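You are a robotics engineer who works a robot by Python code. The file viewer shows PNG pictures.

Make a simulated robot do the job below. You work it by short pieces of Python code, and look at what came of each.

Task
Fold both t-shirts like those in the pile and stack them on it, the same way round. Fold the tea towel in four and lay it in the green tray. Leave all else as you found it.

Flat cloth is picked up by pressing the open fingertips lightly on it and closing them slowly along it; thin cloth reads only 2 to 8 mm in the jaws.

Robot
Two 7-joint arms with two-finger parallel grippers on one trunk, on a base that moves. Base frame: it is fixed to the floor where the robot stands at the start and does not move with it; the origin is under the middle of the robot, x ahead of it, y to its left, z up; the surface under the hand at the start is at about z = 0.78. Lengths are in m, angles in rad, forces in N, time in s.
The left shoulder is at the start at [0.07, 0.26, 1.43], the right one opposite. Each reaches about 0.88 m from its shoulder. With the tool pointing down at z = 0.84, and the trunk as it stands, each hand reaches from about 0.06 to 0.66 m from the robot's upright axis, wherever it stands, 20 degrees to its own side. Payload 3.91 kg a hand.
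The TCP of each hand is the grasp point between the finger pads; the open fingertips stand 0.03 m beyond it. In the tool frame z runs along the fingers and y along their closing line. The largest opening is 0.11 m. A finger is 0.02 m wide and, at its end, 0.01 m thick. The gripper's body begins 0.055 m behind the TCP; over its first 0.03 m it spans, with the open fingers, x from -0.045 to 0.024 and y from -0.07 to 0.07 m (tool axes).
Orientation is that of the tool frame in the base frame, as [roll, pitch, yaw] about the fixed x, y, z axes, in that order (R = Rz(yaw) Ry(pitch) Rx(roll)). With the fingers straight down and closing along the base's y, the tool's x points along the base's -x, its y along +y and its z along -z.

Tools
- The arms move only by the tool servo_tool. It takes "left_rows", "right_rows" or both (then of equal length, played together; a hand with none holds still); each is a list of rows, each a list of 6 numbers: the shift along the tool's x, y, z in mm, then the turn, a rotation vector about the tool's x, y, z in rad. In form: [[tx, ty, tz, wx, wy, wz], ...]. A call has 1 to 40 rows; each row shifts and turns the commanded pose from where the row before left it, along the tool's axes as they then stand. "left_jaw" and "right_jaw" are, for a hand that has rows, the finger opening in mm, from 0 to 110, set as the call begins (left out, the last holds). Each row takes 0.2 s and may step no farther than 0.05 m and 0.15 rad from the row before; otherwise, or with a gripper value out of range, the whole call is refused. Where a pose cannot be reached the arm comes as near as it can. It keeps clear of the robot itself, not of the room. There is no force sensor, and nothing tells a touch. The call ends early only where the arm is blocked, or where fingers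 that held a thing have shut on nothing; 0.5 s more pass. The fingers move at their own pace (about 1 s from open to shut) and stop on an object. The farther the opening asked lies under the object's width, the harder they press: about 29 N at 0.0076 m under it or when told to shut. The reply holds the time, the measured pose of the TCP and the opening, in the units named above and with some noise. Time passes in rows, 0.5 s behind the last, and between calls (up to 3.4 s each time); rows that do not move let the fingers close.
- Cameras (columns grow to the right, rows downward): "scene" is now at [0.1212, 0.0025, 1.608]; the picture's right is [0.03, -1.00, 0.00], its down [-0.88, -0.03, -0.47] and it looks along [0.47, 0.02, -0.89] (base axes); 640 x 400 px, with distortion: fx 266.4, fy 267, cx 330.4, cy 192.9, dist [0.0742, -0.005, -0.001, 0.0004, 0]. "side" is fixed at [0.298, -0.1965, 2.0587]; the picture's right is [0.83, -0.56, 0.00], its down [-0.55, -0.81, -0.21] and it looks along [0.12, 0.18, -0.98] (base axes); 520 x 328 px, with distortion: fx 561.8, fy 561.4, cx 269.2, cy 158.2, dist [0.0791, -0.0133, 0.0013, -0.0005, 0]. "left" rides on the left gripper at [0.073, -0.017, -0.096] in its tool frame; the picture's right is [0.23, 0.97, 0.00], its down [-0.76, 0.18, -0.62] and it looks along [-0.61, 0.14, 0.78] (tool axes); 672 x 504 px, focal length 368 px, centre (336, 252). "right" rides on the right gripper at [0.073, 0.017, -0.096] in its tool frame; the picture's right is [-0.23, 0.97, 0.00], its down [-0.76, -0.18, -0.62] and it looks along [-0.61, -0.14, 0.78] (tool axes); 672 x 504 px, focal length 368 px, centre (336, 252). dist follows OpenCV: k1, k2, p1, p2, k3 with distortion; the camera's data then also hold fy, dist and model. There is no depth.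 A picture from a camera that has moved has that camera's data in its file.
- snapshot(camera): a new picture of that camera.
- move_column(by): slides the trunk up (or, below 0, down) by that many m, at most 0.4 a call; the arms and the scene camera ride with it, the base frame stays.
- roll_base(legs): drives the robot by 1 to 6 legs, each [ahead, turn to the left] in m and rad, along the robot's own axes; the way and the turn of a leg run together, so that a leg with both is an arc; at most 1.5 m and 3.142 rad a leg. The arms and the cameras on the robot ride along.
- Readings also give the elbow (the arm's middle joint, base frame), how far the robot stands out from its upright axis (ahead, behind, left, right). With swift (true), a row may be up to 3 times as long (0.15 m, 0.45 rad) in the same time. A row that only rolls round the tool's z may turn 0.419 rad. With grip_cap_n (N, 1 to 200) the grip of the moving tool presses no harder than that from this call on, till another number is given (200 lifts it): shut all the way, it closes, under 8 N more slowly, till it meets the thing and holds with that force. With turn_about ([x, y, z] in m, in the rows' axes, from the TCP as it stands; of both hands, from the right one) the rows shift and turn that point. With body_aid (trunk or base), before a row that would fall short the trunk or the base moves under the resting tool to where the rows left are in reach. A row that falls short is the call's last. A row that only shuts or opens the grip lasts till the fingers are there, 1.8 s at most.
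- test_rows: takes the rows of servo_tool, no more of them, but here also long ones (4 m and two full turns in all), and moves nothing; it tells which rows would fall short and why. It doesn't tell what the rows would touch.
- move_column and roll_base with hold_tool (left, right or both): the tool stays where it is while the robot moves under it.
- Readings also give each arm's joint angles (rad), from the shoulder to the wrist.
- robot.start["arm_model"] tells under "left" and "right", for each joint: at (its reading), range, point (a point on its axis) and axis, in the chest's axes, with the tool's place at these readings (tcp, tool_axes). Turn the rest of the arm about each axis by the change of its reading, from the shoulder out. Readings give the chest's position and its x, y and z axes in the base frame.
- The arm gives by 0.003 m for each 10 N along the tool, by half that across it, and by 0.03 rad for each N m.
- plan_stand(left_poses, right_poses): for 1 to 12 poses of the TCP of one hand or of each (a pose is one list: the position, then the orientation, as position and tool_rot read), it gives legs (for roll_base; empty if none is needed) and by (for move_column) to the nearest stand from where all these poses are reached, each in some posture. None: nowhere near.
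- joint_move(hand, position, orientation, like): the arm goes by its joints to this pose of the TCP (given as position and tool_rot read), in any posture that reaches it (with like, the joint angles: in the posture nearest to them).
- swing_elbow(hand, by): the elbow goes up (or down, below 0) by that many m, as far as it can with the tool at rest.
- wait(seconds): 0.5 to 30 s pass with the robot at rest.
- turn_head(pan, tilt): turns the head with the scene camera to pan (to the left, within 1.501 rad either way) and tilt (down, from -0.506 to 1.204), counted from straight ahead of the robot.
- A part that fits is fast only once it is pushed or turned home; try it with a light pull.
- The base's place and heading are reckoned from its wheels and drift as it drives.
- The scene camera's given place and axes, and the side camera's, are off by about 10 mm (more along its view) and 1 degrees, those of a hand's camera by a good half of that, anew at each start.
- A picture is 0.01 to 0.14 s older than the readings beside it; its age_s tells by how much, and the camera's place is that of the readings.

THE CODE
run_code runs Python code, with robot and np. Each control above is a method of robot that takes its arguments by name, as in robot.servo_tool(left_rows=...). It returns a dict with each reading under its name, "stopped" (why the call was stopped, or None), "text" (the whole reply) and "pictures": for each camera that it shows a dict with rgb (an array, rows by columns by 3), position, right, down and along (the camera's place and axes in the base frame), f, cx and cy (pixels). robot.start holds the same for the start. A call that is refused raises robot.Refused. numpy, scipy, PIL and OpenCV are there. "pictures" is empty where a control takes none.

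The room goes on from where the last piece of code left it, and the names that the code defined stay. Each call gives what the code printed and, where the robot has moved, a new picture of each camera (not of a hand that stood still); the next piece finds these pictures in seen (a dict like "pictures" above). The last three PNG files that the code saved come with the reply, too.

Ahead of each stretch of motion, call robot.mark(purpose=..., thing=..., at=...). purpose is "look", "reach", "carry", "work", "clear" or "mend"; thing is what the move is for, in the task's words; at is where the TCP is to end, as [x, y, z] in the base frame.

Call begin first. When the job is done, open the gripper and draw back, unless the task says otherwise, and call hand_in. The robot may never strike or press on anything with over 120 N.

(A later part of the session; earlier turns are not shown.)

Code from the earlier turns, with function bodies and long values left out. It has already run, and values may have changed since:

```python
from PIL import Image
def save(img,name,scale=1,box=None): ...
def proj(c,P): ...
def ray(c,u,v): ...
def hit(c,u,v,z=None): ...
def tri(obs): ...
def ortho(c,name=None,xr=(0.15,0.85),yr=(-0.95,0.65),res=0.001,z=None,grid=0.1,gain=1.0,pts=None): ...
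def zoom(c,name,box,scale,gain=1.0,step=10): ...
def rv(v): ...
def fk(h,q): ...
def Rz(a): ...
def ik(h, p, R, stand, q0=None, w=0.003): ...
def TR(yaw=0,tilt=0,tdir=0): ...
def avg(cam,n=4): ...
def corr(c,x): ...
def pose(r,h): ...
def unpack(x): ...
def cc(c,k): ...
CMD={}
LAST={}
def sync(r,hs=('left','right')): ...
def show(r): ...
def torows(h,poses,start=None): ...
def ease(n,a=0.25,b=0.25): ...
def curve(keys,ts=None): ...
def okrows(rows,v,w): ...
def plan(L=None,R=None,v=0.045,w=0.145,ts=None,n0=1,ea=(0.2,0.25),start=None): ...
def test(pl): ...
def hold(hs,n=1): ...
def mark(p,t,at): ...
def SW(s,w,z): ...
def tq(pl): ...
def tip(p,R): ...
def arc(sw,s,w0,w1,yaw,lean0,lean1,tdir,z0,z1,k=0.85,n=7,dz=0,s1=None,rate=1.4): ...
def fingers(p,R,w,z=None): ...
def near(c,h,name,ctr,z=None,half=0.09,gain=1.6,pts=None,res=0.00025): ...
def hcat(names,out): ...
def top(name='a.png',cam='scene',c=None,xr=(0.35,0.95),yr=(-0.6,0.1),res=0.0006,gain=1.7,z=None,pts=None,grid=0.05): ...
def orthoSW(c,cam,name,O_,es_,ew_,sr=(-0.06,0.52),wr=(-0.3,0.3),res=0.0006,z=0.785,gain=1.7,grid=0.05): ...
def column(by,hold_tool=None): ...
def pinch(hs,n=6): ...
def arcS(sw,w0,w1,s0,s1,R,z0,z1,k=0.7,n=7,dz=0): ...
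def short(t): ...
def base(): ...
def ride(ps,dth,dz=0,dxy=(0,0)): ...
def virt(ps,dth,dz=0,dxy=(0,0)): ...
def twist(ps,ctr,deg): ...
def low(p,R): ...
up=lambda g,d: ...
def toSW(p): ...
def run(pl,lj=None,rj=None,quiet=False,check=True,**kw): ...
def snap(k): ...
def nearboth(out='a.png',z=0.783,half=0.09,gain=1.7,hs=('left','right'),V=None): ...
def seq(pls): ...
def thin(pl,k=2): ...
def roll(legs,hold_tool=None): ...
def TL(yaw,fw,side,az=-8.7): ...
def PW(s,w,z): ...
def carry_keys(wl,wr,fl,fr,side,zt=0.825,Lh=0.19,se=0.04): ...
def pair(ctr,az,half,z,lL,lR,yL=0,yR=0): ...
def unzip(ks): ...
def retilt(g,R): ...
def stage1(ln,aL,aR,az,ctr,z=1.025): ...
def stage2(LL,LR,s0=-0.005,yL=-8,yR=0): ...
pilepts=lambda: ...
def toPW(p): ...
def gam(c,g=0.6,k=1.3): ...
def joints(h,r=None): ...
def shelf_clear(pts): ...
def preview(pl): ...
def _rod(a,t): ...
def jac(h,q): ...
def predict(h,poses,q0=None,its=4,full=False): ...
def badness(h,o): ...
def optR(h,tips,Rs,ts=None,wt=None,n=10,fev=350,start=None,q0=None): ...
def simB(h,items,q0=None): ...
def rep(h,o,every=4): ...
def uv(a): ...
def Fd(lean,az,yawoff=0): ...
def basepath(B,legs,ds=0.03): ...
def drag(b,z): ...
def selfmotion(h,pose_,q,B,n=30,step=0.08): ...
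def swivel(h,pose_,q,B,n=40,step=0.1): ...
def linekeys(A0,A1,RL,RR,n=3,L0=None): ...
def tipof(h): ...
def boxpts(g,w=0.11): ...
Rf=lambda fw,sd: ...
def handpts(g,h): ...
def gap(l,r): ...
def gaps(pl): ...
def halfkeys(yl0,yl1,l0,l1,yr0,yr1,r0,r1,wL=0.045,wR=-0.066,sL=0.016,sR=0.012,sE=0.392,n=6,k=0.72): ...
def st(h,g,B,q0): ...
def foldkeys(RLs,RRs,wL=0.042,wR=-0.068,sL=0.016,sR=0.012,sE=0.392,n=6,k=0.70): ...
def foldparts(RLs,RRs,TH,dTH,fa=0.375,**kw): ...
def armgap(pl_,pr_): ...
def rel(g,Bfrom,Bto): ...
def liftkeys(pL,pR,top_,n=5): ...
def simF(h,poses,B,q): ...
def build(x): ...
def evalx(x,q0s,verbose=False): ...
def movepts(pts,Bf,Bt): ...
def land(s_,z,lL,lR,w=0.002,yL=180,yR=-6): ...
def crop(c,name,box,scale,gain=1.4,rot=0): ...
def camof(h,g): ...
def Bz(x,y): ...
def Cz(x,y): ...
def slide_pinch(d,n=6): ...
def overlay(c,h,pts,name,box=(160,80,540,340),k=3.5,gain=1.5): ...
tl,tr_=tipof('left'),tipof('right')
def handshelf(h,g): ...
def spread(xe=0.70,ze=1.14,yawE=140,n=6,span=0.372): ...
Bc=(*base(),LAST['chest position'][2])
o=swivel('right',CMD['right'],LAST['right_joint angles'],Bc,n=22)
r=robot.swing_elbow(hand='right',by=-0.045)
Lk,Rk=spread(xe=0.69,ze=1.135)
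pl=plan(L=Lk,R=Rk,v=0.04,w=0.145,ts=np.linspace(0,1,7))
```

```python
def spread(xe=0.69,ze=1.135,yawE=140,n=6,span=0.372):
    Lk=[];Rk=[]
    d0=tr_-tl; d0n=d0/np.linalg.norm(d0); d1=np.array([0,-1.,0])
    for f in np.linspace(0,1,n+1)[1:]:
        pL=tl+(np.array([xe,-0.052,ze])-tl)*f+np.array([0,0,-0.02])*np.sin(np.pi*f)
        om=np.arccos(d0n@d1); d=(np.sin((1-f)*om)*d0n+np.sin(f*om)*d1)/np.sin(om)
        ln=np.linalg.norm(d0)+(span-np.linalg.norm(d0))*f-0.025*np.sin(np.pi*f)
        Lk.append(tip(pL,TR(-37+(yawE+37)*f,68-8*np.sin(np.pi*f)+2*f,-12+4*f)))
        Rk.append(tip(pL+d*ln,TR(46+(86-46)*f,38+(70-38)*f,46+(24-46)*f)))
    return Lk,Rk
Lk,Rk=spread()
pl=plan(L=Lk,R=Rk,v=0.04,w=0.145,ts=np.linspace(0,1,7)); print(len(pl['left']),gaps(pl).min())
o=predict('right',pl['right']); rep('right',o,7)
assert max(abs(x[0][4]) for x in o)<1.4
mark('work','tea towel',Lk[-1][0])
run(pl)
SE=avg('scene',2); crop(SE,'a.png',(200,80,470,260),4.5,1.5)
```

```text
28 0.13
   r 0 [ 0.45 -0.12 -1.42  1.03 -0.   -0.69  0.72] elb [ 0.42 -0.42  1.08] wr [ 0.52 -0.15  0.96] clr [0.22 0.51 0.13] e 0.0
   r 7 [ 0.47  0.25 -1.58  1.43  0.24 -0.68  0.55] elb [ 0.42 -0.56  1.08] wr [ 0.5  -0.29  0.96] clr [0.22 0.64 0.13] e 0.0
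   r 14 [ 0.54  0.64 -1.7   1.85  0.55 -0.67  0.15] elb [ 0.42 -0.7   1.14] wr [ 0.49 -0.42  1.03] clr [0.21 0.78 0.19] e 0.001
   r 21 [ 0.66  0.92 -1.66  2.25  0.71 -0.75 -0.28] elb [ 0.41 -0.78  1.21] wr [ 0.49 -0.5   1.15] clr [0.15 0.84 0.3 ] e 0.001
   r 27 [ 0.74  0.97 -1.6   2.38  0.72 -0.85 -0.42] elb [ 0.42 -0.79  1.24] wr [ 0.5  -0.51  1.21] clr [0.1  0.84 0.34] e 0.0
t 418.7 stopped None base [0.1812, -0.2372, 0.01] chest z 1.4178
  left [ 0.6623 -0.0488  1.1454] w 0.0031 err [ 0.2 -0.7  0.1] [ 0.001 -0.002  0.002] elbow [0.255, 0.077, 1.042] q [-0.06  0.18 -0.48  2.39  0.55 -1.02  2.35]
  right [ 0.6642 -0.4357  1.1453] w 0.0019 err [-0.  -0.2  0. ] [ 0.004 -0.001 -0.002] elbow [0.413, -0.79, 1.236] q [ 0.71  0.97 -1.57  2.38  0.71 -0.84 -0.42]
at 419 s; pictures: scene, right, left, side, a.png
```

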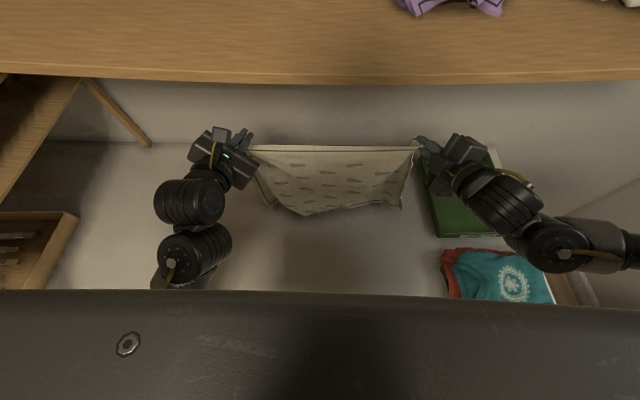

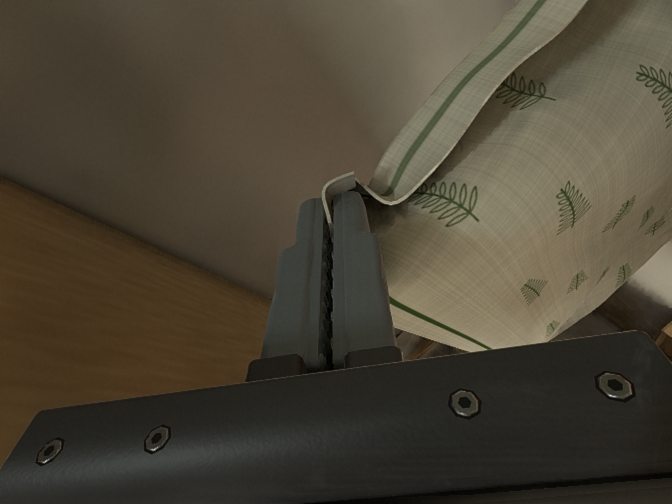

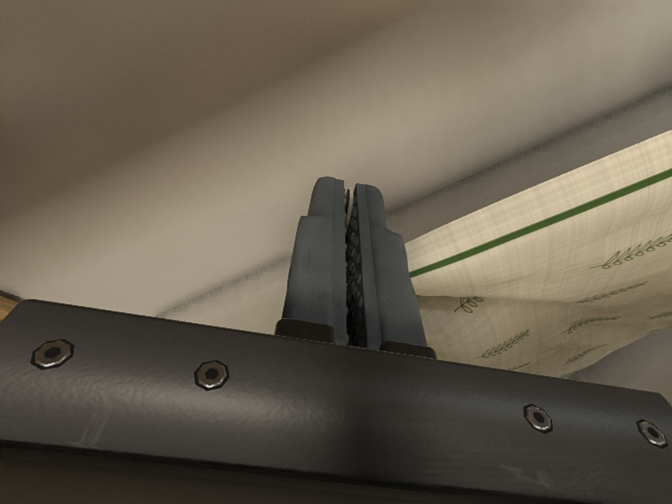

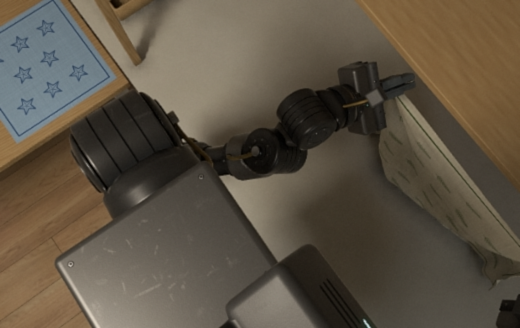

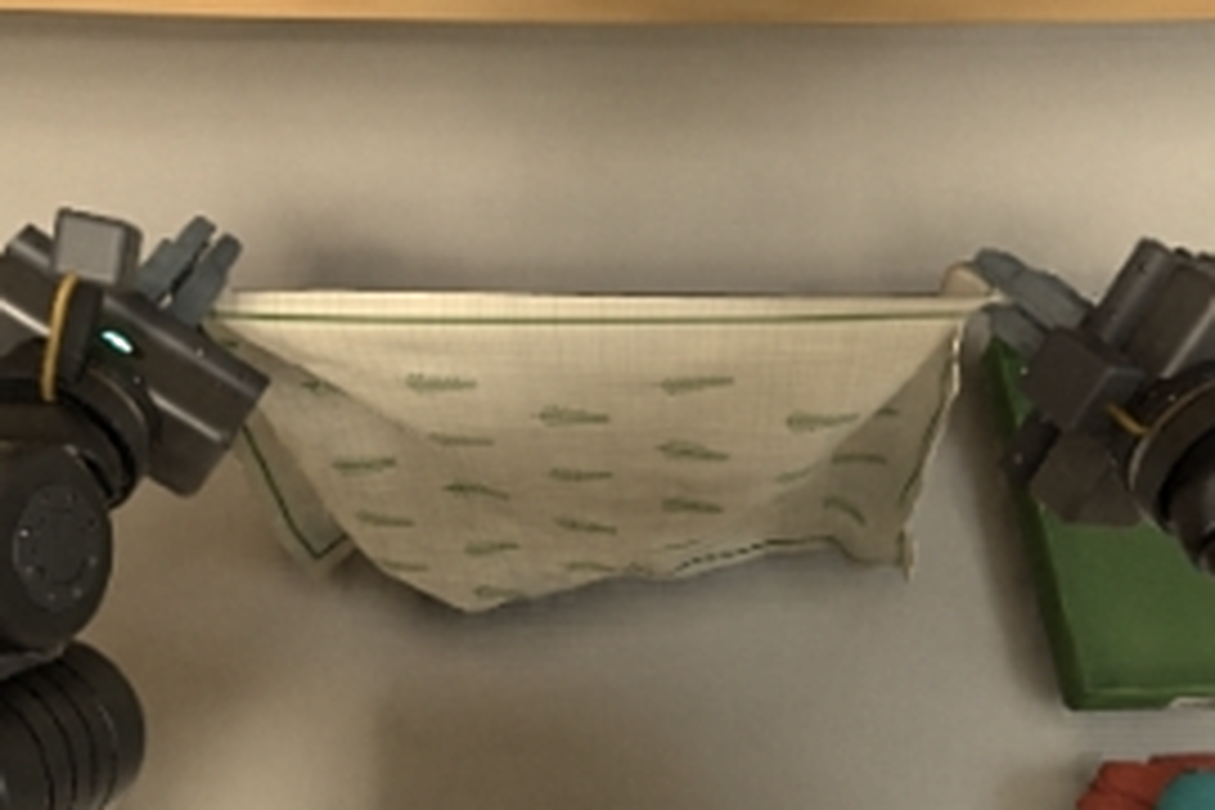

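```python
SE=avg('scene',8); DE=avg('side',6)
zoom(SE,'a.png',(240,130,430,230),7,1.5,10); zoom(DE,'b.png',(360,90,520,310),4.5,1.5,10)
cS=cc(SE,'scene')
for nm,uv_ in(('C4',(271,207)),('mid',(304,215)),('C1',(402,208)),('m2',(350,207))):
    print(nm,[np.round(hit(cS,*uv_,z),3).tolist() for z in(0.782,0.80,0.83)])
```

```text
C4 [[0.681, -0.041, 0.782], [0.673, -0.045, 0.8], [0.659, -0.053, 0.83]]
mid [[0.657, -0.153, 0.782], [0.649, -0.155, 0.8], [0.636, -0.159, 0.83]]
C1 [[0.697, -0.481, 0.782], [0.688, -0.475, 0.8], [0.674, -0.467, 0.83]]
m2 [[0.693, -0.306, 0.782], [0.684, -0.304, 0.8], [0.67, -0.302, 0.83]]
at 421 s; pictures: a.png, b.png
```

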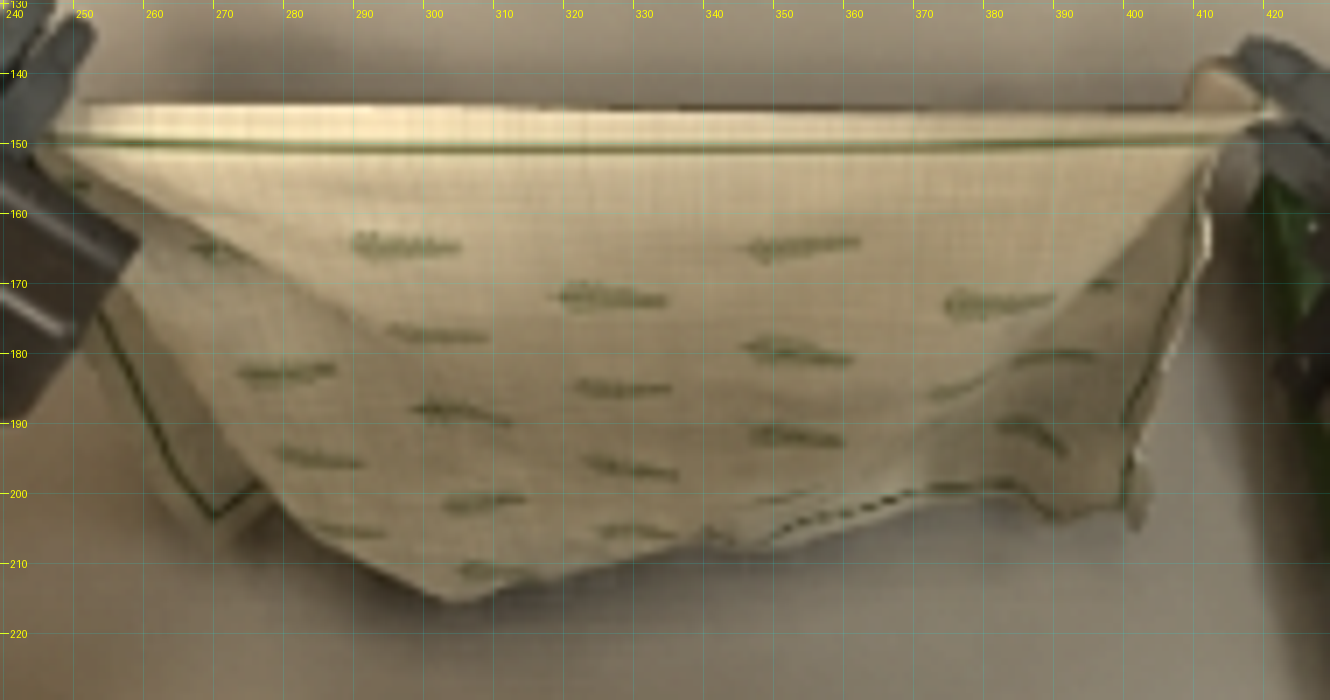

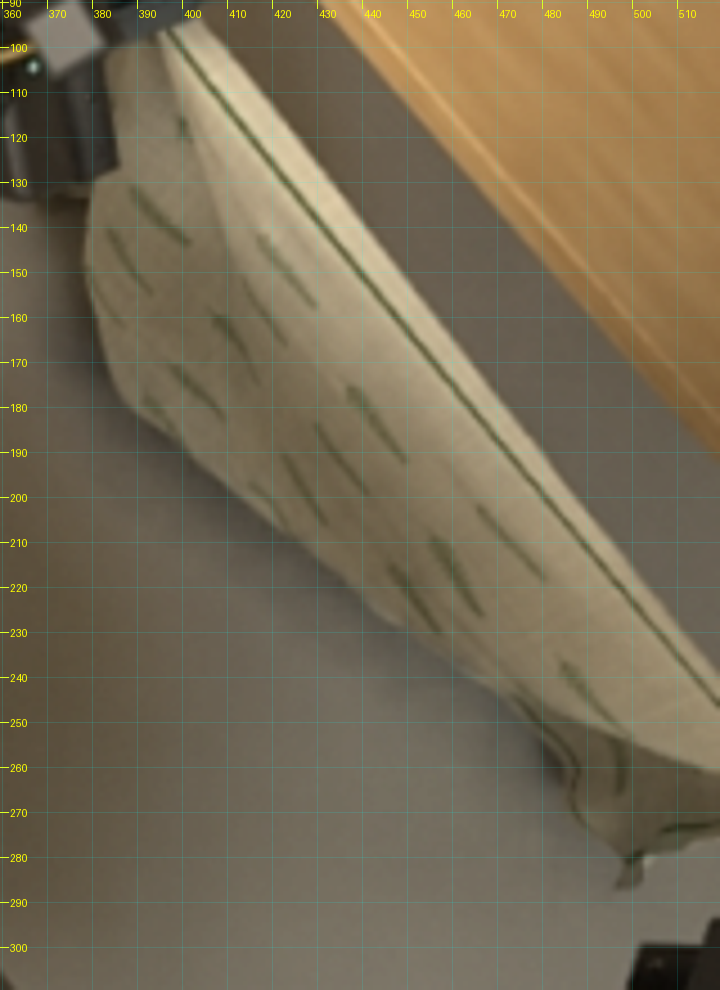

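```python
yL,yR=-0.050,-0.426
gL=tip((0.80,yL,1.182),TR(140,88,-6)); gR=tip((0.80,yR,1.182),TR(86,86,18))
kL=tip((0.74,yL,1.16),TR(140,81,-7)); kR=tip((0.74,yR,1.16),TR(86,79,21))
pl=plan(L=[kL,gL],R=[kR,gR],v=0.022,w=0.1,ea=(0.3,0.4)); print(len(pl['left']))
for h in pl:
    rep(h,predict(h,pl[h]),4); print(' hand-shelf',[round(handshelf(h,g),3) for g in pl[h]])
print(short(tq(pl))[:200])
```

```text
9
   l 0 [-0.05  0.2  -0.49  2.39  0.55 -1.01  2.37] elb [0.26 0.08 1.04] wr [ 0.49 -0.02  1.21] clr [0.1  0.26 0.2 ] e 0.0
   l 4 [ 0.07  0.27 -0.51  2.22  0.46 -0.76  2.56] elb [0.3  0.11 1.05] wr [ 0.54 -0.02  1.19] clr [0.08 0.24 0.21] e 0.002
   l 8 [ 0.17  0.26 -0.51  2.08  0.43 -0.64  2.62] elb [0.34 0.11 1.06] wr [ 0.58 -0.03  1.19] clr [0.07 0.24 0.22] e 0.0
 hand-shelf [np.float64(0.042), np.float64(0.041), np.float64(0.036), np.float64(0.033), np.float64(0.031), np.float64(0.029), np.float64(0.028), np.float64(0.028), np.float64(0.028)]
   r 0 [ 0.71  0.97 -1.56  2.37  0.71 -0.84 -0.42] elb [ 0.41 -0.79  1.24] wr [ 0.5  -0.51  1.21] clr [0.1  0.84 0.34] e 0.0
   r 4 [ 0.74  0.89 -1.5   2.21  0.77 -0.72 -0.49] elb [ 0.44 -0.77  1.23] wr [ 0.55 -0.5   1.2 ] clr [0.08 0.84 0.33] e 0.001
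   r 8 [ 0.78  0.83 -1.48  2.08  0.78 -0.67 -0.48] elb [ 0.46 -0.75  1.22] wr [ 0.59 -0.49  1.2 ] clr [0.06 0.84 0.33] e 0.0
 hand-shelf [np.float64(0.057), np.float64(0.054), np.float64(0.051), np.float64(0.047), np.float64(0.044), np.float64(0.041), np.float64(0.04), np.float64(0.039), np.float64(0.038)]
every row is in reach
at 421 s; pictures: scene, side
```

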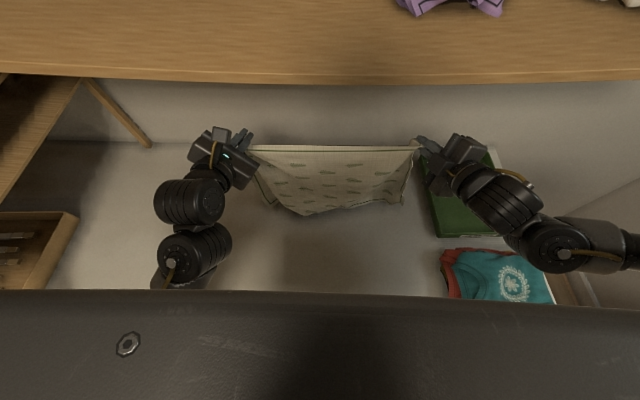

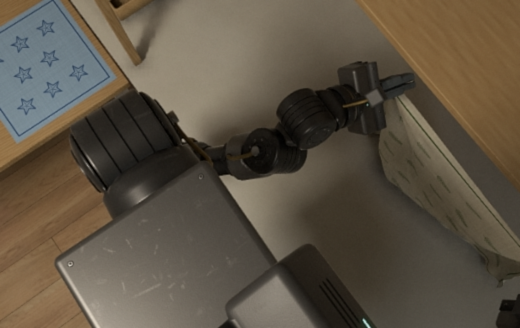

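```python
RF=snap('right'); cR=cc(RF,'right')
for u,v in((2,178),(140,238),(268,297)):
    d=ray(cR,u,v); t=(0.93-cR['position'][0])/d[0]; print(np.round(cR['position']+t*d,3))
Image.fromarray((np.clip(RF['rgb']/255*1.3,0,1)**0.6*255).astype(np.uint8)).resize((1344,1008)).save('a.png')
```

```text
[ 0.93  -0.459  1.306]
[ 0.93  -0.342  1.305]
[ 0.93  -0.135  1.309]
at 421 s; pictures: a.png
```

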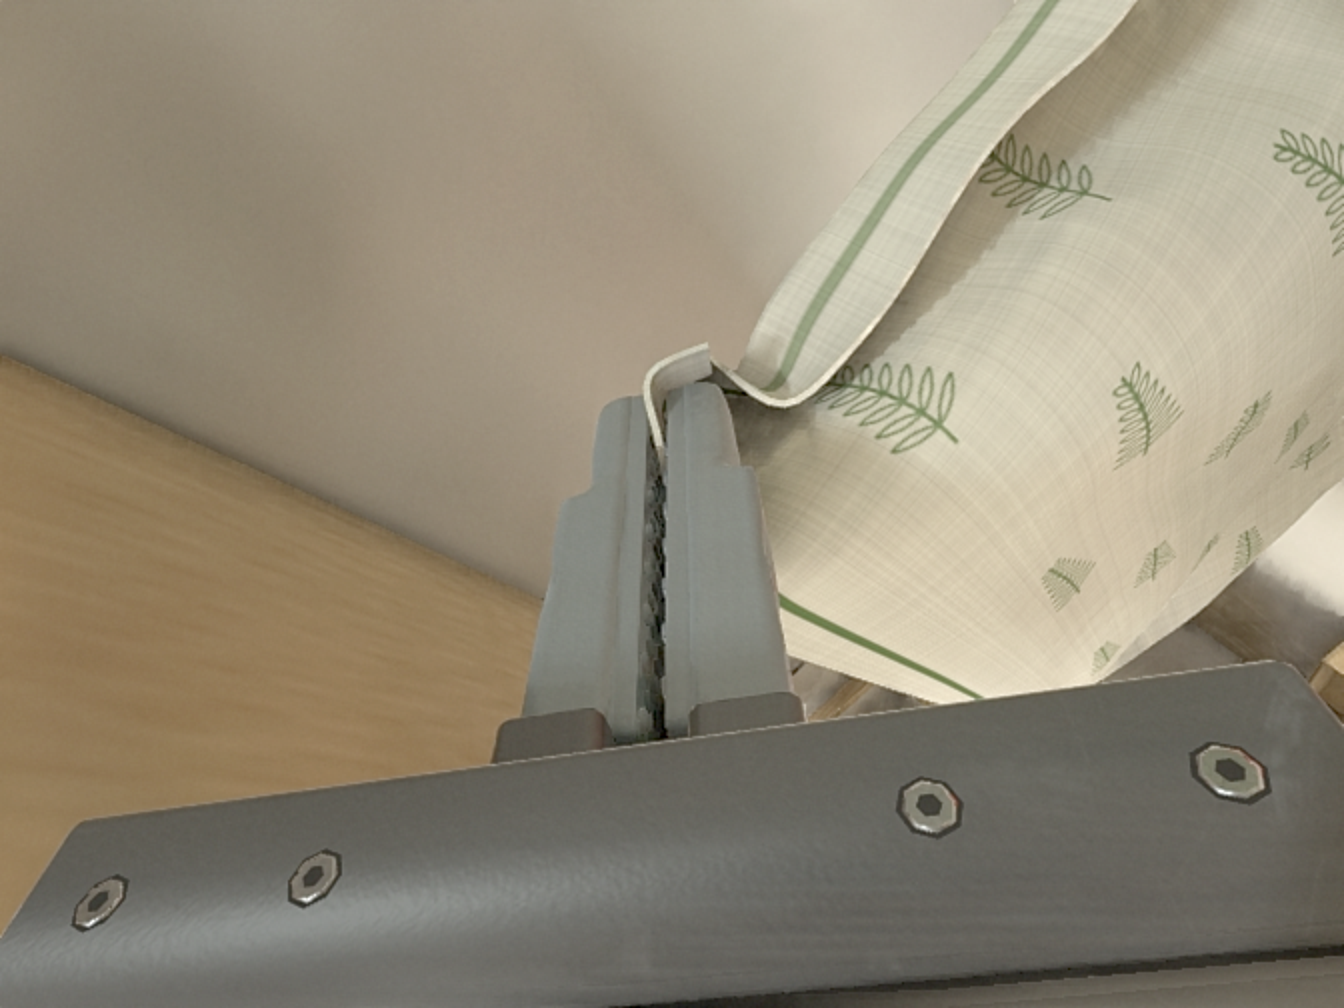

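```python
gL=tip((0.80,yL,1.174),TR(140,89,-6)); gR=tip((0.80,yR,1.174),TR(86,86,18))
kL=tip((0.74,yL,1.158),TR(140,82,-7)); kR=tip((0.74,yR,1.158),TR(86,79,21))
pl=plan(L=[kL,gL],R=[kR,gR],v=0.022,w=0.1,ea=(0.3,0.4)); print(min(handshelf(h,g) for h in pl for g in pl[h]))
mark('work','tea towel',gL[0])
run(pl)
SE=avg('scene',3); crop(SE,'a.png',(220,80,450,230),5,1.7)
```

```text
0.036363744404283915
t 423.1 stopped None base [0.1812, -0.2372, 0.01] chest z 1.417
  left [ 0.77   -0.0477  1.1742] w 0.0031 err [-0.2 -0.8 -0.3] [0.    0.004 0.003] elbow [0.333, 0.102, 1.0549] q [ 0.15  0.25 -0.5   2.06  0.42 -0.59  2.62]
  right [ 0.7723 -0.4352  1.1768] w 0.0019 err [0.8 0.  0.7] [-0.002  0.002  0.003] elbow [0.456, -0.753, 1.221] q [ 0.78  0.83 -1.48  2.06  0.78 -0.65 -0.47]
at 423 s; pictures: scene, right, left, side, a.png
```

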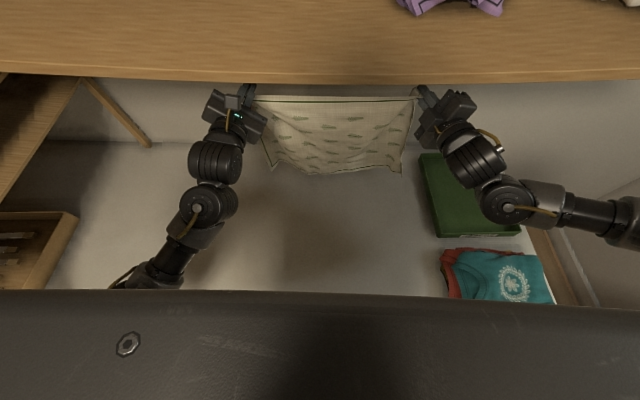

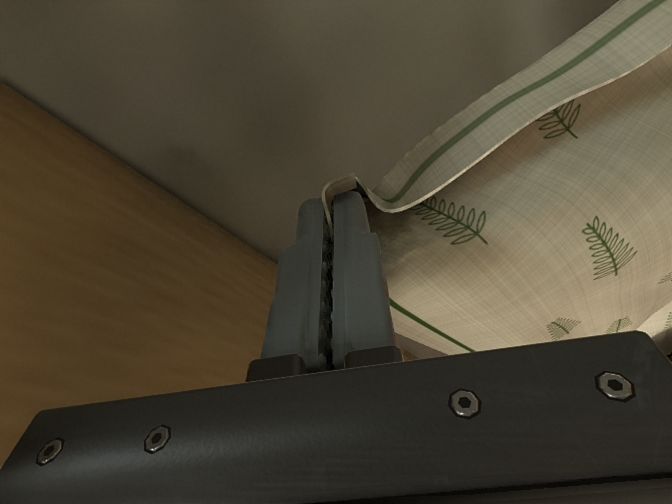

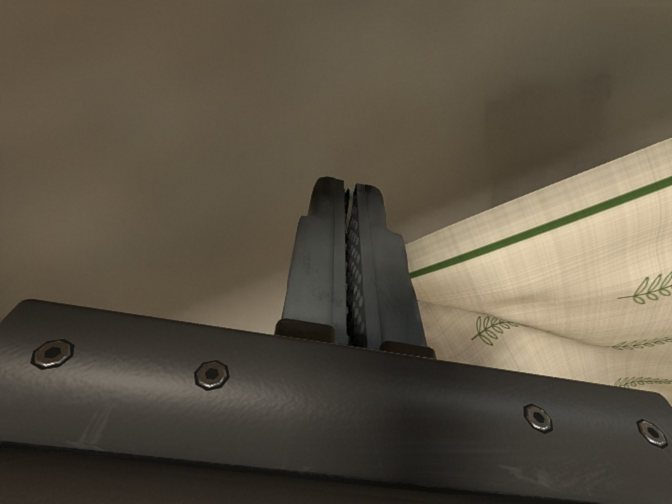

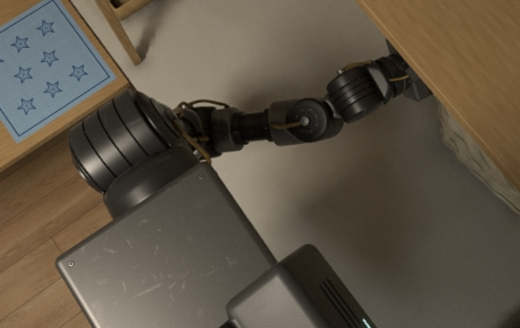

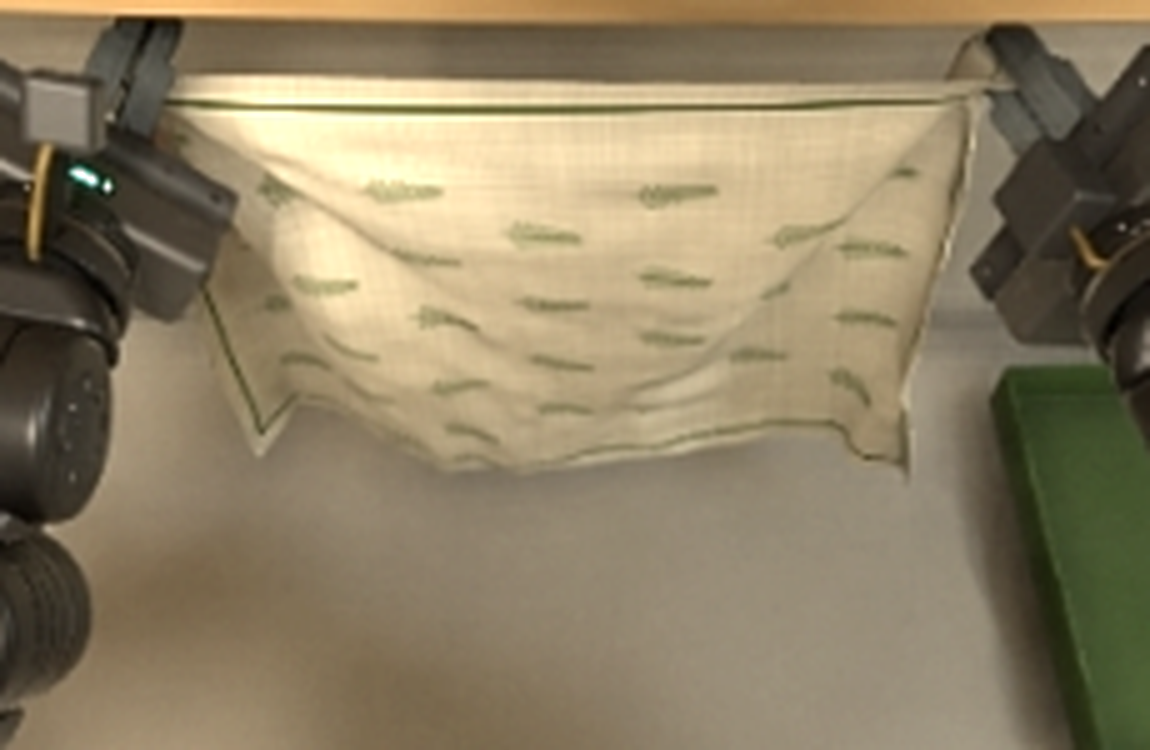

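```python
path=[(0.73,1.14,77),(0.64,1.075,64),(0.54,0.99,50),(0.455,0.915,37),(0.405,0.88,29)]
Lk=[tip((x,yL,z),TR(140,ln,-6)) for x,z,ln in path]
Rk=[tip((x,yR,z),TR(86,ln,az)) for (x,z,ln),az in zip(path,(18,17,15,12,8))]
pl=plan(L=Lk,R=Rk,v=0.035,w=0.12); print(len(pl['left']))
for h in pl:
    rep(h,predict(h,pl[h]),3); print(' hand-shelf',round(min(handshelf(h,g) for g in pl[h]),3))
print(short(tq(pl))[:200])
```

```text
18
   l 0 [ 0.14  0.25 -0.5   2.07  0.42 -0.61  2.62] elb [0.33 0.1  1.05] wr [ 0.58 -0.03  1.18] clr [0.08 0.24 0.21] e 0.0
   l 3 [ 0.    0.23 -0.5   2.26  0.51 -0.83  2.46] elb [0.28 0.09 1.05] wr [ 0.52 -0.03  1.19] clr [0.09 0.25 0.21] e 0.001
   l 6 [-0.23  0.15 -0.5   2.39  0.63 -0.93  2.22] elb [0.19 0.06 1.04] wr [ 0.45 -0.03  1.17] clr [0.16 0.3  0.2 ] e 0.0
   l 9 [-0.44  0.13 -0.51  2.41  0.68 -0.93  2.14] elb [0.11 0.06 1.06] wr [ 0.39 -0.03  1.14] clr [0.22 0.32 0.22] e 0.0
   l 12 [-0.6   0.16 -0.53  2.35  0.7  -0.91  2.16] elb [0.06 0.06 1.09] wr [ 0.34 -0.03  1.1 ] clr [0.28 0.32 0.25] e 0.0
   l 15 [-0.7   0.17 -0.55  2.28  0.72 -0.93  2.18] elb [0.03 0.07 1.11] wr [ 0.31 -0.04  1.08] clr [0.29 0.32 0.24] e 0.0
   l 17 [-0.71  0.17 -0.55  2.26  0.72 -0.93  2.18] elb [0.03 0.07 1.12] wr [ 0.3  -0.04  1.07] clr [0.29 0.32 0.24] e 0.0
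 hand-shelf 0.038
   r 0 [ 0.77  0.83 -1.49  2.08  0.79 -0.66 -0.49] elb [ 0.45 -0.75  1.22] wr [ 0.59 -0.49  1.19] clr [0.07 0.84 0.32] e 0.0
   r 3 [ 0.66  0.86 -1.51  2.26  0.9  -0.78 -0.67] elb [ 0.42 -0.76  1.2 ] wr [ 0.53 -0.49  1.19] clr [0.1  0.84 0.32] e 0.0
   r 6 [ 0.41  0.8  -1.5   2.41  1.15 -0.89 -1.06] elb [ 0.37 -0.75  1.16] wr [ 0.45 -0.48  1.17] clr [0.16 0.84 0.3 ] e 0.0
   r 9 [ 0.15  0.7  -1.47  2.44  1.37 -0.89 -1.4 ] elb [ 0.31 -0.72  1.11] wr [ 0.39 -0.47  1.14] clr [0.23 0.83 0.27] e 0.0
   r 12 [-0.07  0.63 -1.42  2.37  1.42 -0.91 -1.52] elb [ 0.24 -0.69  1.09] wr [ 0.34 -0.46  1.1 ] clr [0.29 0.81 0.25] e 0.0
   r 15 [-0.24  0.55 -1.33  2.28  1.43 -0.95 -1.61] elb [ 0.18 -0.67  1.09] wr [ 0.31 -0.44  1.08] clr [0.31 0.78 0.24] e 0.001
   r 17 [-0.27  0.53 -1.31  2.26  1.44 -0.96 -1.64] elb [ 0.17 -0.66  1.09] wr [ 0.3  -0.44  1.07] clr [0.31 0.78 0.24] e 0.0
 hand-shelf 0.047
every row is in reach
at 425 s; pictures: scene, side
```

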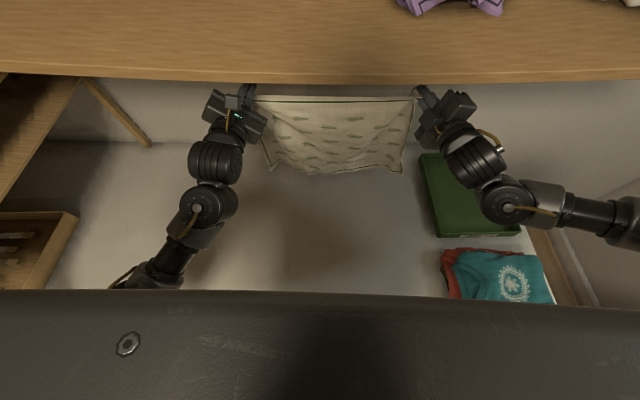

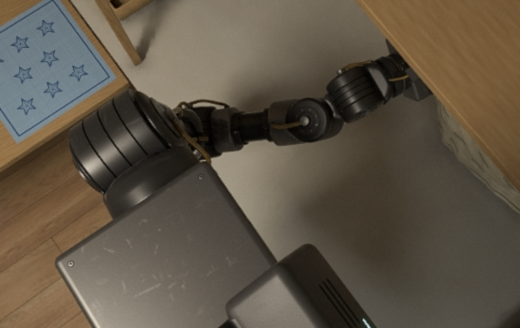

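```python
Rk=[tip((x,yR,z),TR(86,ln+d,az)) for (x,z,ln),az,d in zip(path,(19,21,24,27,30),(0,1,2,3,4))]
pl=plan(L=Lk,R=Rk,v=0.035,w=0.12); o=predict('right',pl['right']); rep('right',o,4)
mark('work','tea towel',Lk[-1][0])
run(pl)
SE=avg('scene',4); DE=avg('side',4)
top('t1.png','scene',SE,xr=(0.35,0.90),yr=(-0.55,0.05),res=0.0008,gain=1.6,z=0.783)
top('t2.png','side',DE,xr=(0.35,0.90),yr=(-0.55,0.05),res=0.0008,gain=1.6,z=0.783)
hcat(['t1.png','t2.png'],'a.png')
```

```text
r 0 [ 0.77  0.83 -1.49  2.08  0.79 -0.66 -0.49] elb [ 0.45 -0.75  1.22] wr [ 0.59 -0.49  1.19] clr [0.07 0.84 0.32] e 0.0
   r 4 [ 0.61  0.88 -1.54  2.31  0.91 -0.8  -0.68] elb [ 0.41 -0.77  1.2 ] wr [ 0.5  -0.5   1.19] clr [0.12 0.84 0.31] e 0.0
   r 8 [ 0.35  0.88 -1.6   2.41  1.06 -0.83 -0.89] elb [ 0.35 -0.77  1.17] wr [ 0.42 -0.5   1.15] clr [0.21 0.84 0.29] e 0.0
   r 12 [ 0.17  0.85 -1.7   2.34  1.09 -0.83 -0.89] elb [ 0.3  -0.76  1.15] wr [ 0.35 -0.49  1.1 ] clr [0.29 0.84 0.26] e 0.0
   r 16 [ 0.1   0.83 -1.77  2.26  1.05 -0.88 -0.8 ] elb [ 0.28 -0.76  1.14] wr [ 0.3  -0.49  1.07] clr [0.3  0.84 0.23] e 0.0
   r 17 [ 0.09  0.83 -1.77  2.25  1.05 -0.88 -0.79] elb [ 0.28 -0.76  1.14] wr [ 0.3  -0.49  1.06] clr [0.3  0.84 0.23] e 0.0
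t 429.5 stopped None base [0.1812, -0.2372, 0.01] chest z 1.4171
  left [ 0.3897 -0.0491  0.9062] w 0.0031 err [-0.8 -0.6 -0. ] [ 0.003 -0.001 -0.003] elbow [0.027, 0.07, 1.114] q [-0.7   0.17 -0.57  2.26  0.75 -0.93  2.17]
  right [ 0.3904 -0.4348  0.9049] w 0.0019 err [-0.4 -0.6 -0.3] [ 0.002 -0.002  0.002] elbow [0.277, -0.757, 1.141] q [ 0.09  0.83 -1.78  2.25  1.04 -0.87 -0.78]
at 430 s; pictures: scene, right, left, side, a.png
```

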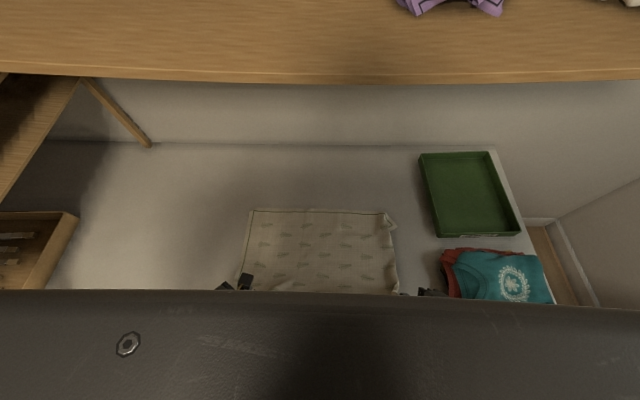

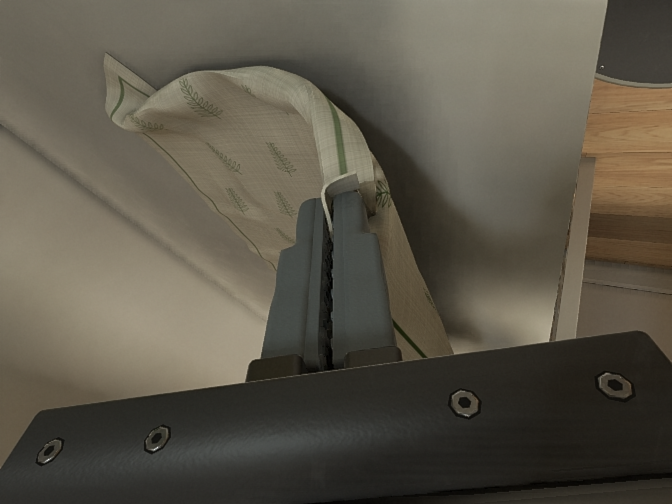

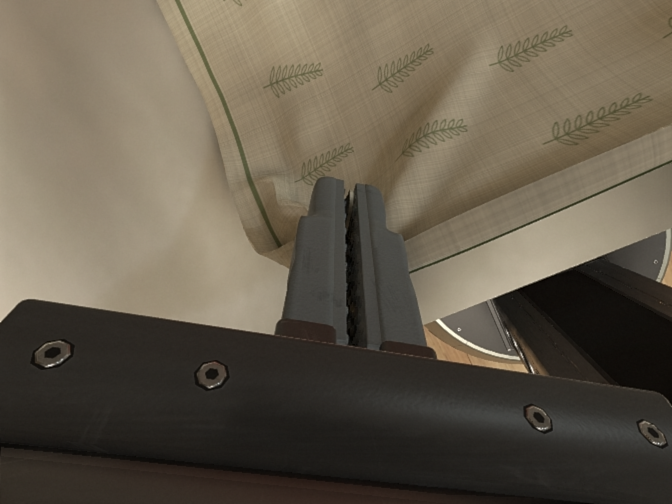

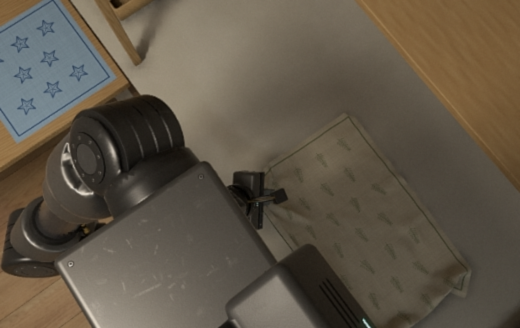

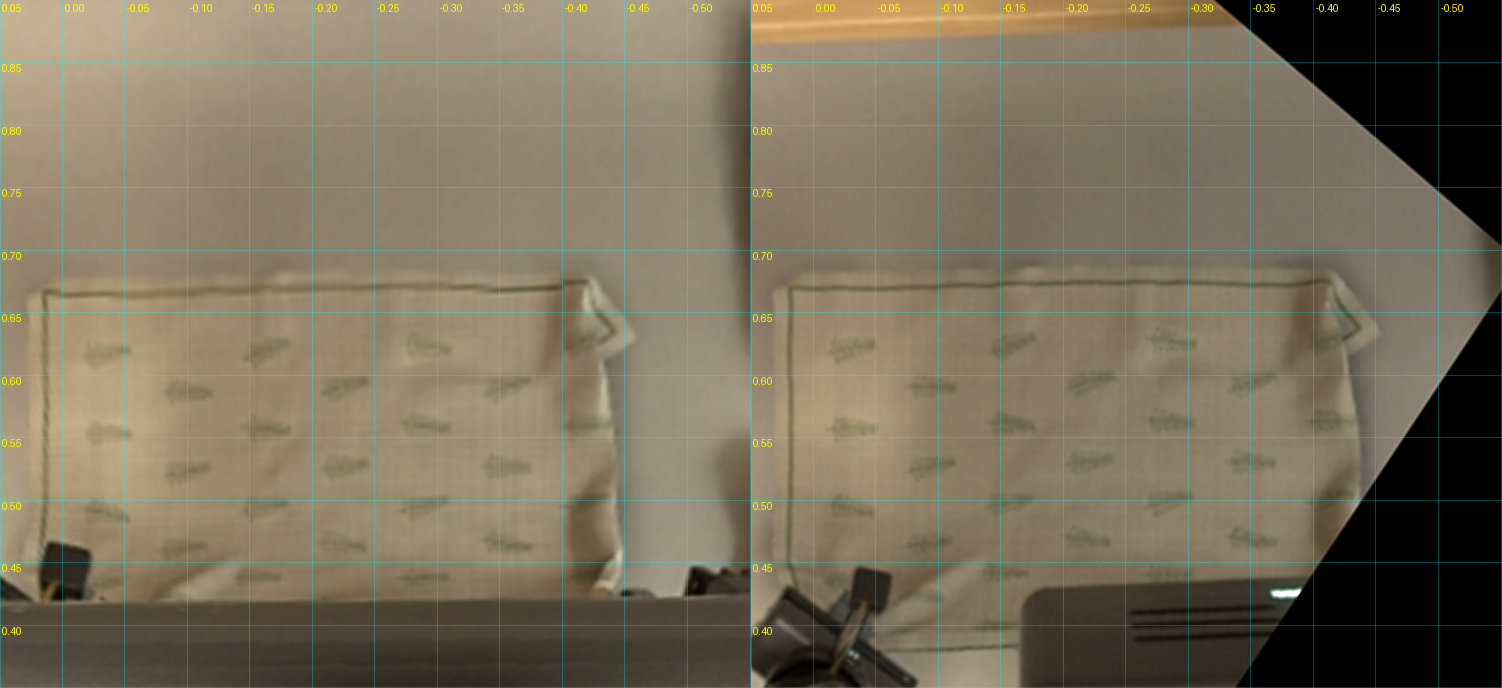

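```python
Lk=[tip((0.365,-0.052,0.845),TR(152,40,-4)),tip((0.338,-0.054,0.80),TR(165,48,-2))]
Rk=[tip((0.368,-0.426,0.85),TR(42,18,25)),tip((0.345,-0.428,0.80),TR(0,4,0))]
pl=plan(L=Lk,R=Rk,v=0.03,w=0.14); print(len(pl['left']))
for h in pl: rep(h,predict(h,pl[h]),3)
print(short(tq(pl))[:300])
```

```text
15
   l 0 [-0.71  0.19 -0.57  2.26  0.74 -0.92  2.2 ] elb [0.03 0.07 1.11] wr [ 0.3  -0.04  1.07] clr [0.29 0.32 0.24] e 0.0
   l 3 [-0.76  0.25 -0.6   2.19  0.67 -0.73  2.43] elb [0.01 0.1  1.13] wr [ 0.27 -0.04  1.05] clr [0.29 0.32 0.22] e 0.0
   l 6 [-0.81  0.27 -0.62  2.08  0.63 -0.49  2.63] elb [0.   0.11 1.14] wr [ 0.23 -0.04  1.02] clr [0.29 0.32 0.18] e 0.0
   l 9 [-0.83  0.27 -0.63  1.94  0.61 -0.28  2.81] elb [-0.01  0.1   1.15] wr [ 0.2  -0.04  0.99] clr [0.29 0.32 0.15] e 0.002
   l 12 [-0.83  0.24 -0.62  1.8   0.6  -0.11  2.97] elb [-0.01  0.09  1.15] wr [ 0.18 -0.05  0.95] clr [0.29 0.32 0.12] e 0.001
   l 14 [-0.85  0.19 -0.55  1.77  0.53 -0.06  2.97] elb [-0.01  0.08  1.15] wr [ 0.17 -0.05  0.95] clr [0.29 0.32 0.11] e 0.0
   r 0 [ 0.09  0.82 -1.77  2.25  1.05 -0.89 -0.78] elb [ 0.28 -0.75  1.14] wr [ 0.3  -0.48  1.06] clr [0.31 0.83 0.23] e 0.0
   r 3 [ 0.03  0.76 -1.72  2.25  1.17 -1.01 -0.65] elb [ 0.26 -0.73  1.12] wr [ 0.3  -0.47  1.07] clr [0.31 0.82 0.23] e 0.0
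   r 6 [ 0.03  0.72 -1.69  2.22  1.13 -1.17 -0.24] elb [ 0.26 -0.72  1.11] wr [ 0.3  -0.46  1.06] clr [0.31 0.81 0.23] e 0.0
   r 9 [-0.03  0.67 -1.57  2.16  1.04 -1.31  0.15] elb [ 0.25 -0.71  1.1 ] wr [ 0.31 -0.44  1.05] clr [0.31 0.79 0.21] e 0.0
   r 12 [-0.37  0.51 -0.98  2.07  0.64 -1.37  0.36] elb [ 0.15 -0.66  1.09] wr [ 0.33 -0.43  1.02] clr [0.31 0.78 0.19] e 0.001
   r 14 [-0.42  0.46 -0.88  2.05  0.61 -1.37  0.36] elb [ 0.13 -0.64  1.09] wr [ 0.33 -0.43  1.02] clr [0.31 0.78 0.18] e 0.0
every row is in reach
at 430 s; pictures: scene, side
```

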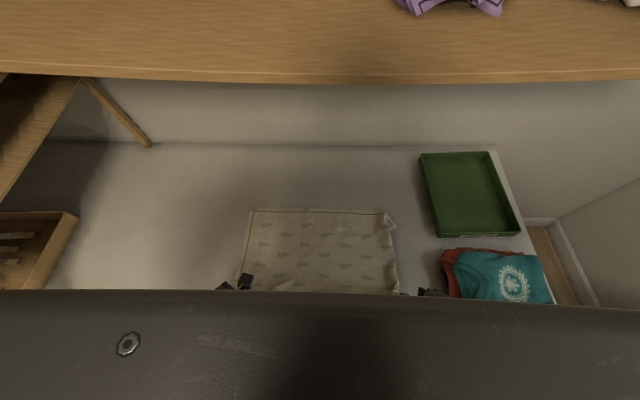

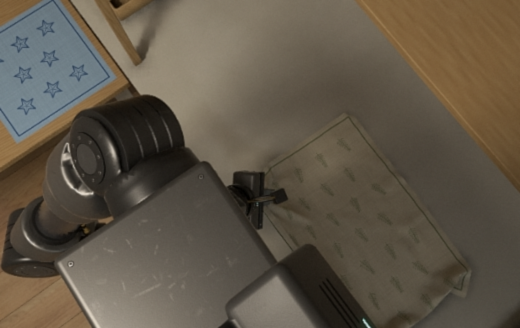

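```python
Lk=[tip((0.372,-0.052,0.845),TR(144,38,-4)),tip((0.346,-0.053,0.803),TR(148,45,-2))]
Rk=[tip((0.374,-0.426,0.85),TR(42,18,25)),tip((0.352,-0.428,0.803),TR(0,5,0))]
pl=plan(L=Lk,R=Rk,v=0.03,w=0.14); preview(pl)
mark('work','tea towel',Lk[-1][0])
run(pl)
DE=avg('side',4); top('a.png','side',DE,xr=(0.28,0.75),yr=(-0.55,0.08),res=0.0006,gain=1.6,z=0.783)
```

```text
left q [-0.8   0.25 -0.64  1.82  0.63 -0.18  2.69] elbow [0.   0.1  1.14] clear shelf/rack/table [0.294 0.317 0.124] q6 min -0.92
  right q [-0.38  0.48 -0.92  2.06  0.61 -1.37  0.41] elbow [ 0.14 -0.65  1.09] clear shelf/rack/table [0.306 0.779 0.187] q6 min -1.37
t 433.0 stopped None base [0.1812, -0.2372, 0.009] chest z 1.4174
  left [ 0.3248 -0.0528  0.8241] w 0.0031 err [ 0.  -0.5 -0.1] [0.002 0.004 0.002] elbow [-0.0, 0.094, 1.142] q [-0.8   0.24 -0.63  1.83  0.62 -0.19  2.68]
  right [ 0.3491 -0.4287  0.833 ] w 0.002 err [-0.3 -0.7  0.1] [ 0.     0.001 -0.004] elbow [0.142, -0.651, 1.089] q [-0.39  0.48 -0.91  2.06  0.6  -1.38  0.41]
at 433 s; pictures: scene, right, left, side, a.png
```

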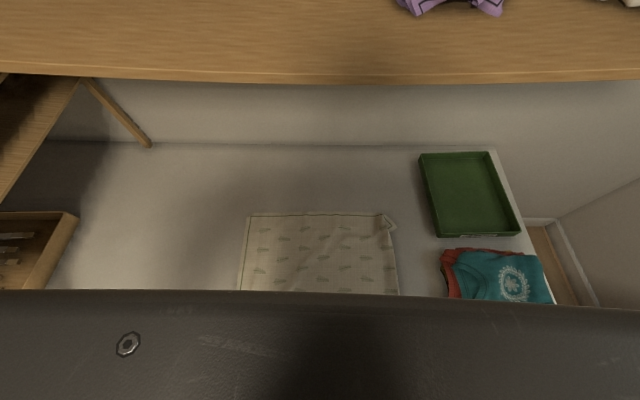

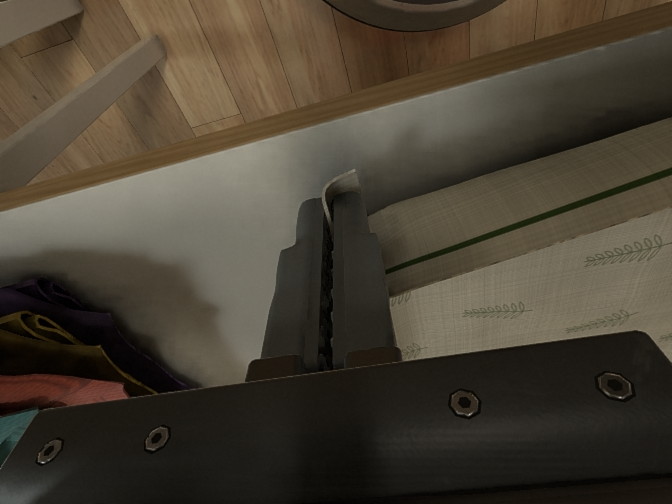

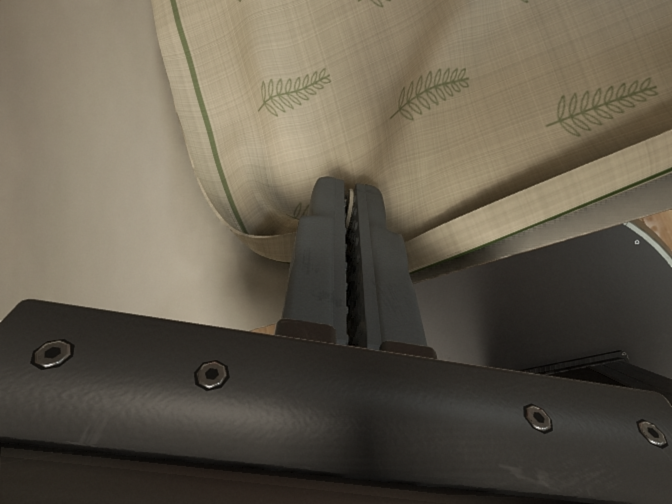

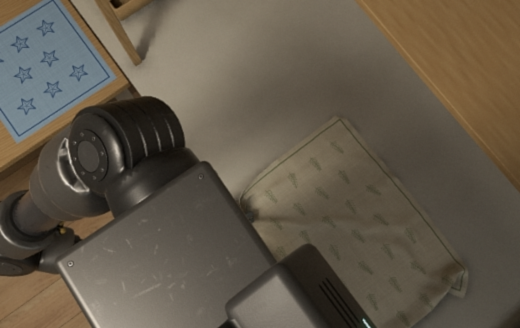

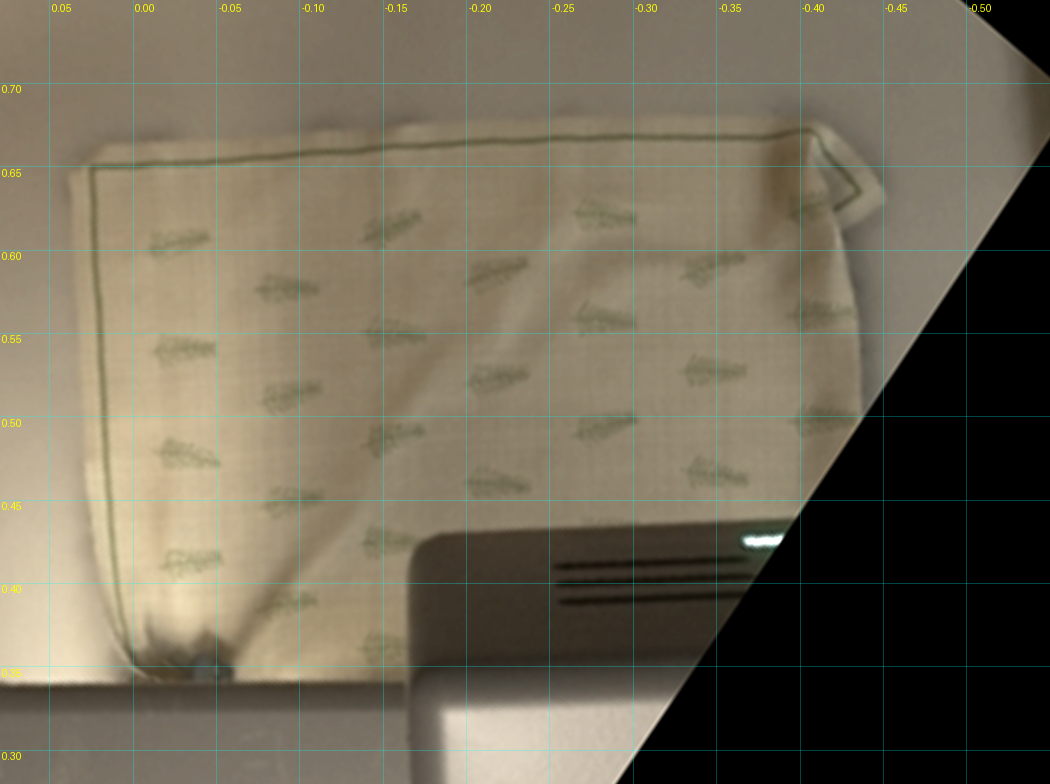

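```python
RLn=TR(148,45,-2); RRn=TR(0,5,0)
Lk=[tip((0.340,-0.035,0.80),RLn),tip((0.332,-0.005,0.80),RLn),tip((0.335,0.015,0.83),RLn),tip((0.37,0.02,0.90),TR(140,40,-2))]
Rk=[tip((0.350,-0.44,0.80),RRn),tip((0.346,-0.468,0.803),RRn),tip((0.35,-0.478,0.835),RRn),tip((0.385,-0.46,0.905),TR(0,14,10))]
pl=plan(L=Lk,R=Rk,v=0.03,w=0.12,ts=np.array([0,0.3,0.52,0.72,1]),n0=11); preview(pl)
mark('clear','tea towel',Lk[-1][0])
run(pl,lj=36,rj=36,grip_cap_n=200)
DE=avg('side',4); top('a.png','side',DE,xr=(0.28,0.75),yr=(-0.55,0.08),res=0.0006,gain=1.6,z=0.783)
```

```text
left q [-0.9   0.46 -0.54  2.28  0.63 -0.56  2.51] elbow [-0.01  0.17  1.18] clear shelf/rack/table [0.294 0.294 0.121] q6 min -0.56
  right q [-0.47  0.65 -0.63  2.41 -0.15 -1.46  1.03] elbow [ 0.14 -0.71  1.13] clear shelf/rack/table [0.294 0.779 0.184] q6 min -1.46
t 436.5 stopped None base [0.1812, -0.2372, 0.009] chest z 1.4174
  left [0.3508 0.0202 0.9231] w 0.036 err [ 0.1 -0.5  0.1] [ 0.003 -0.003 -0.003] elbow [-0.007, 0.172, 1.182] q [-0.9   0.45 -0.53  2.28  0.63 -0.56  2.5 ]
  right [ 0.3781 -0.4624  0.9347] w 0.036 err [ 0.2 -1.1  0.6] [ 0.002  0.004 -0.003] elbow [0.127, -0.703, 1.125] q [-0.5   0.62 -0.59  2.41 -0.11 -1.46  0.95]
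at 436 s; pictures: scene, right, left, side, a.png
```

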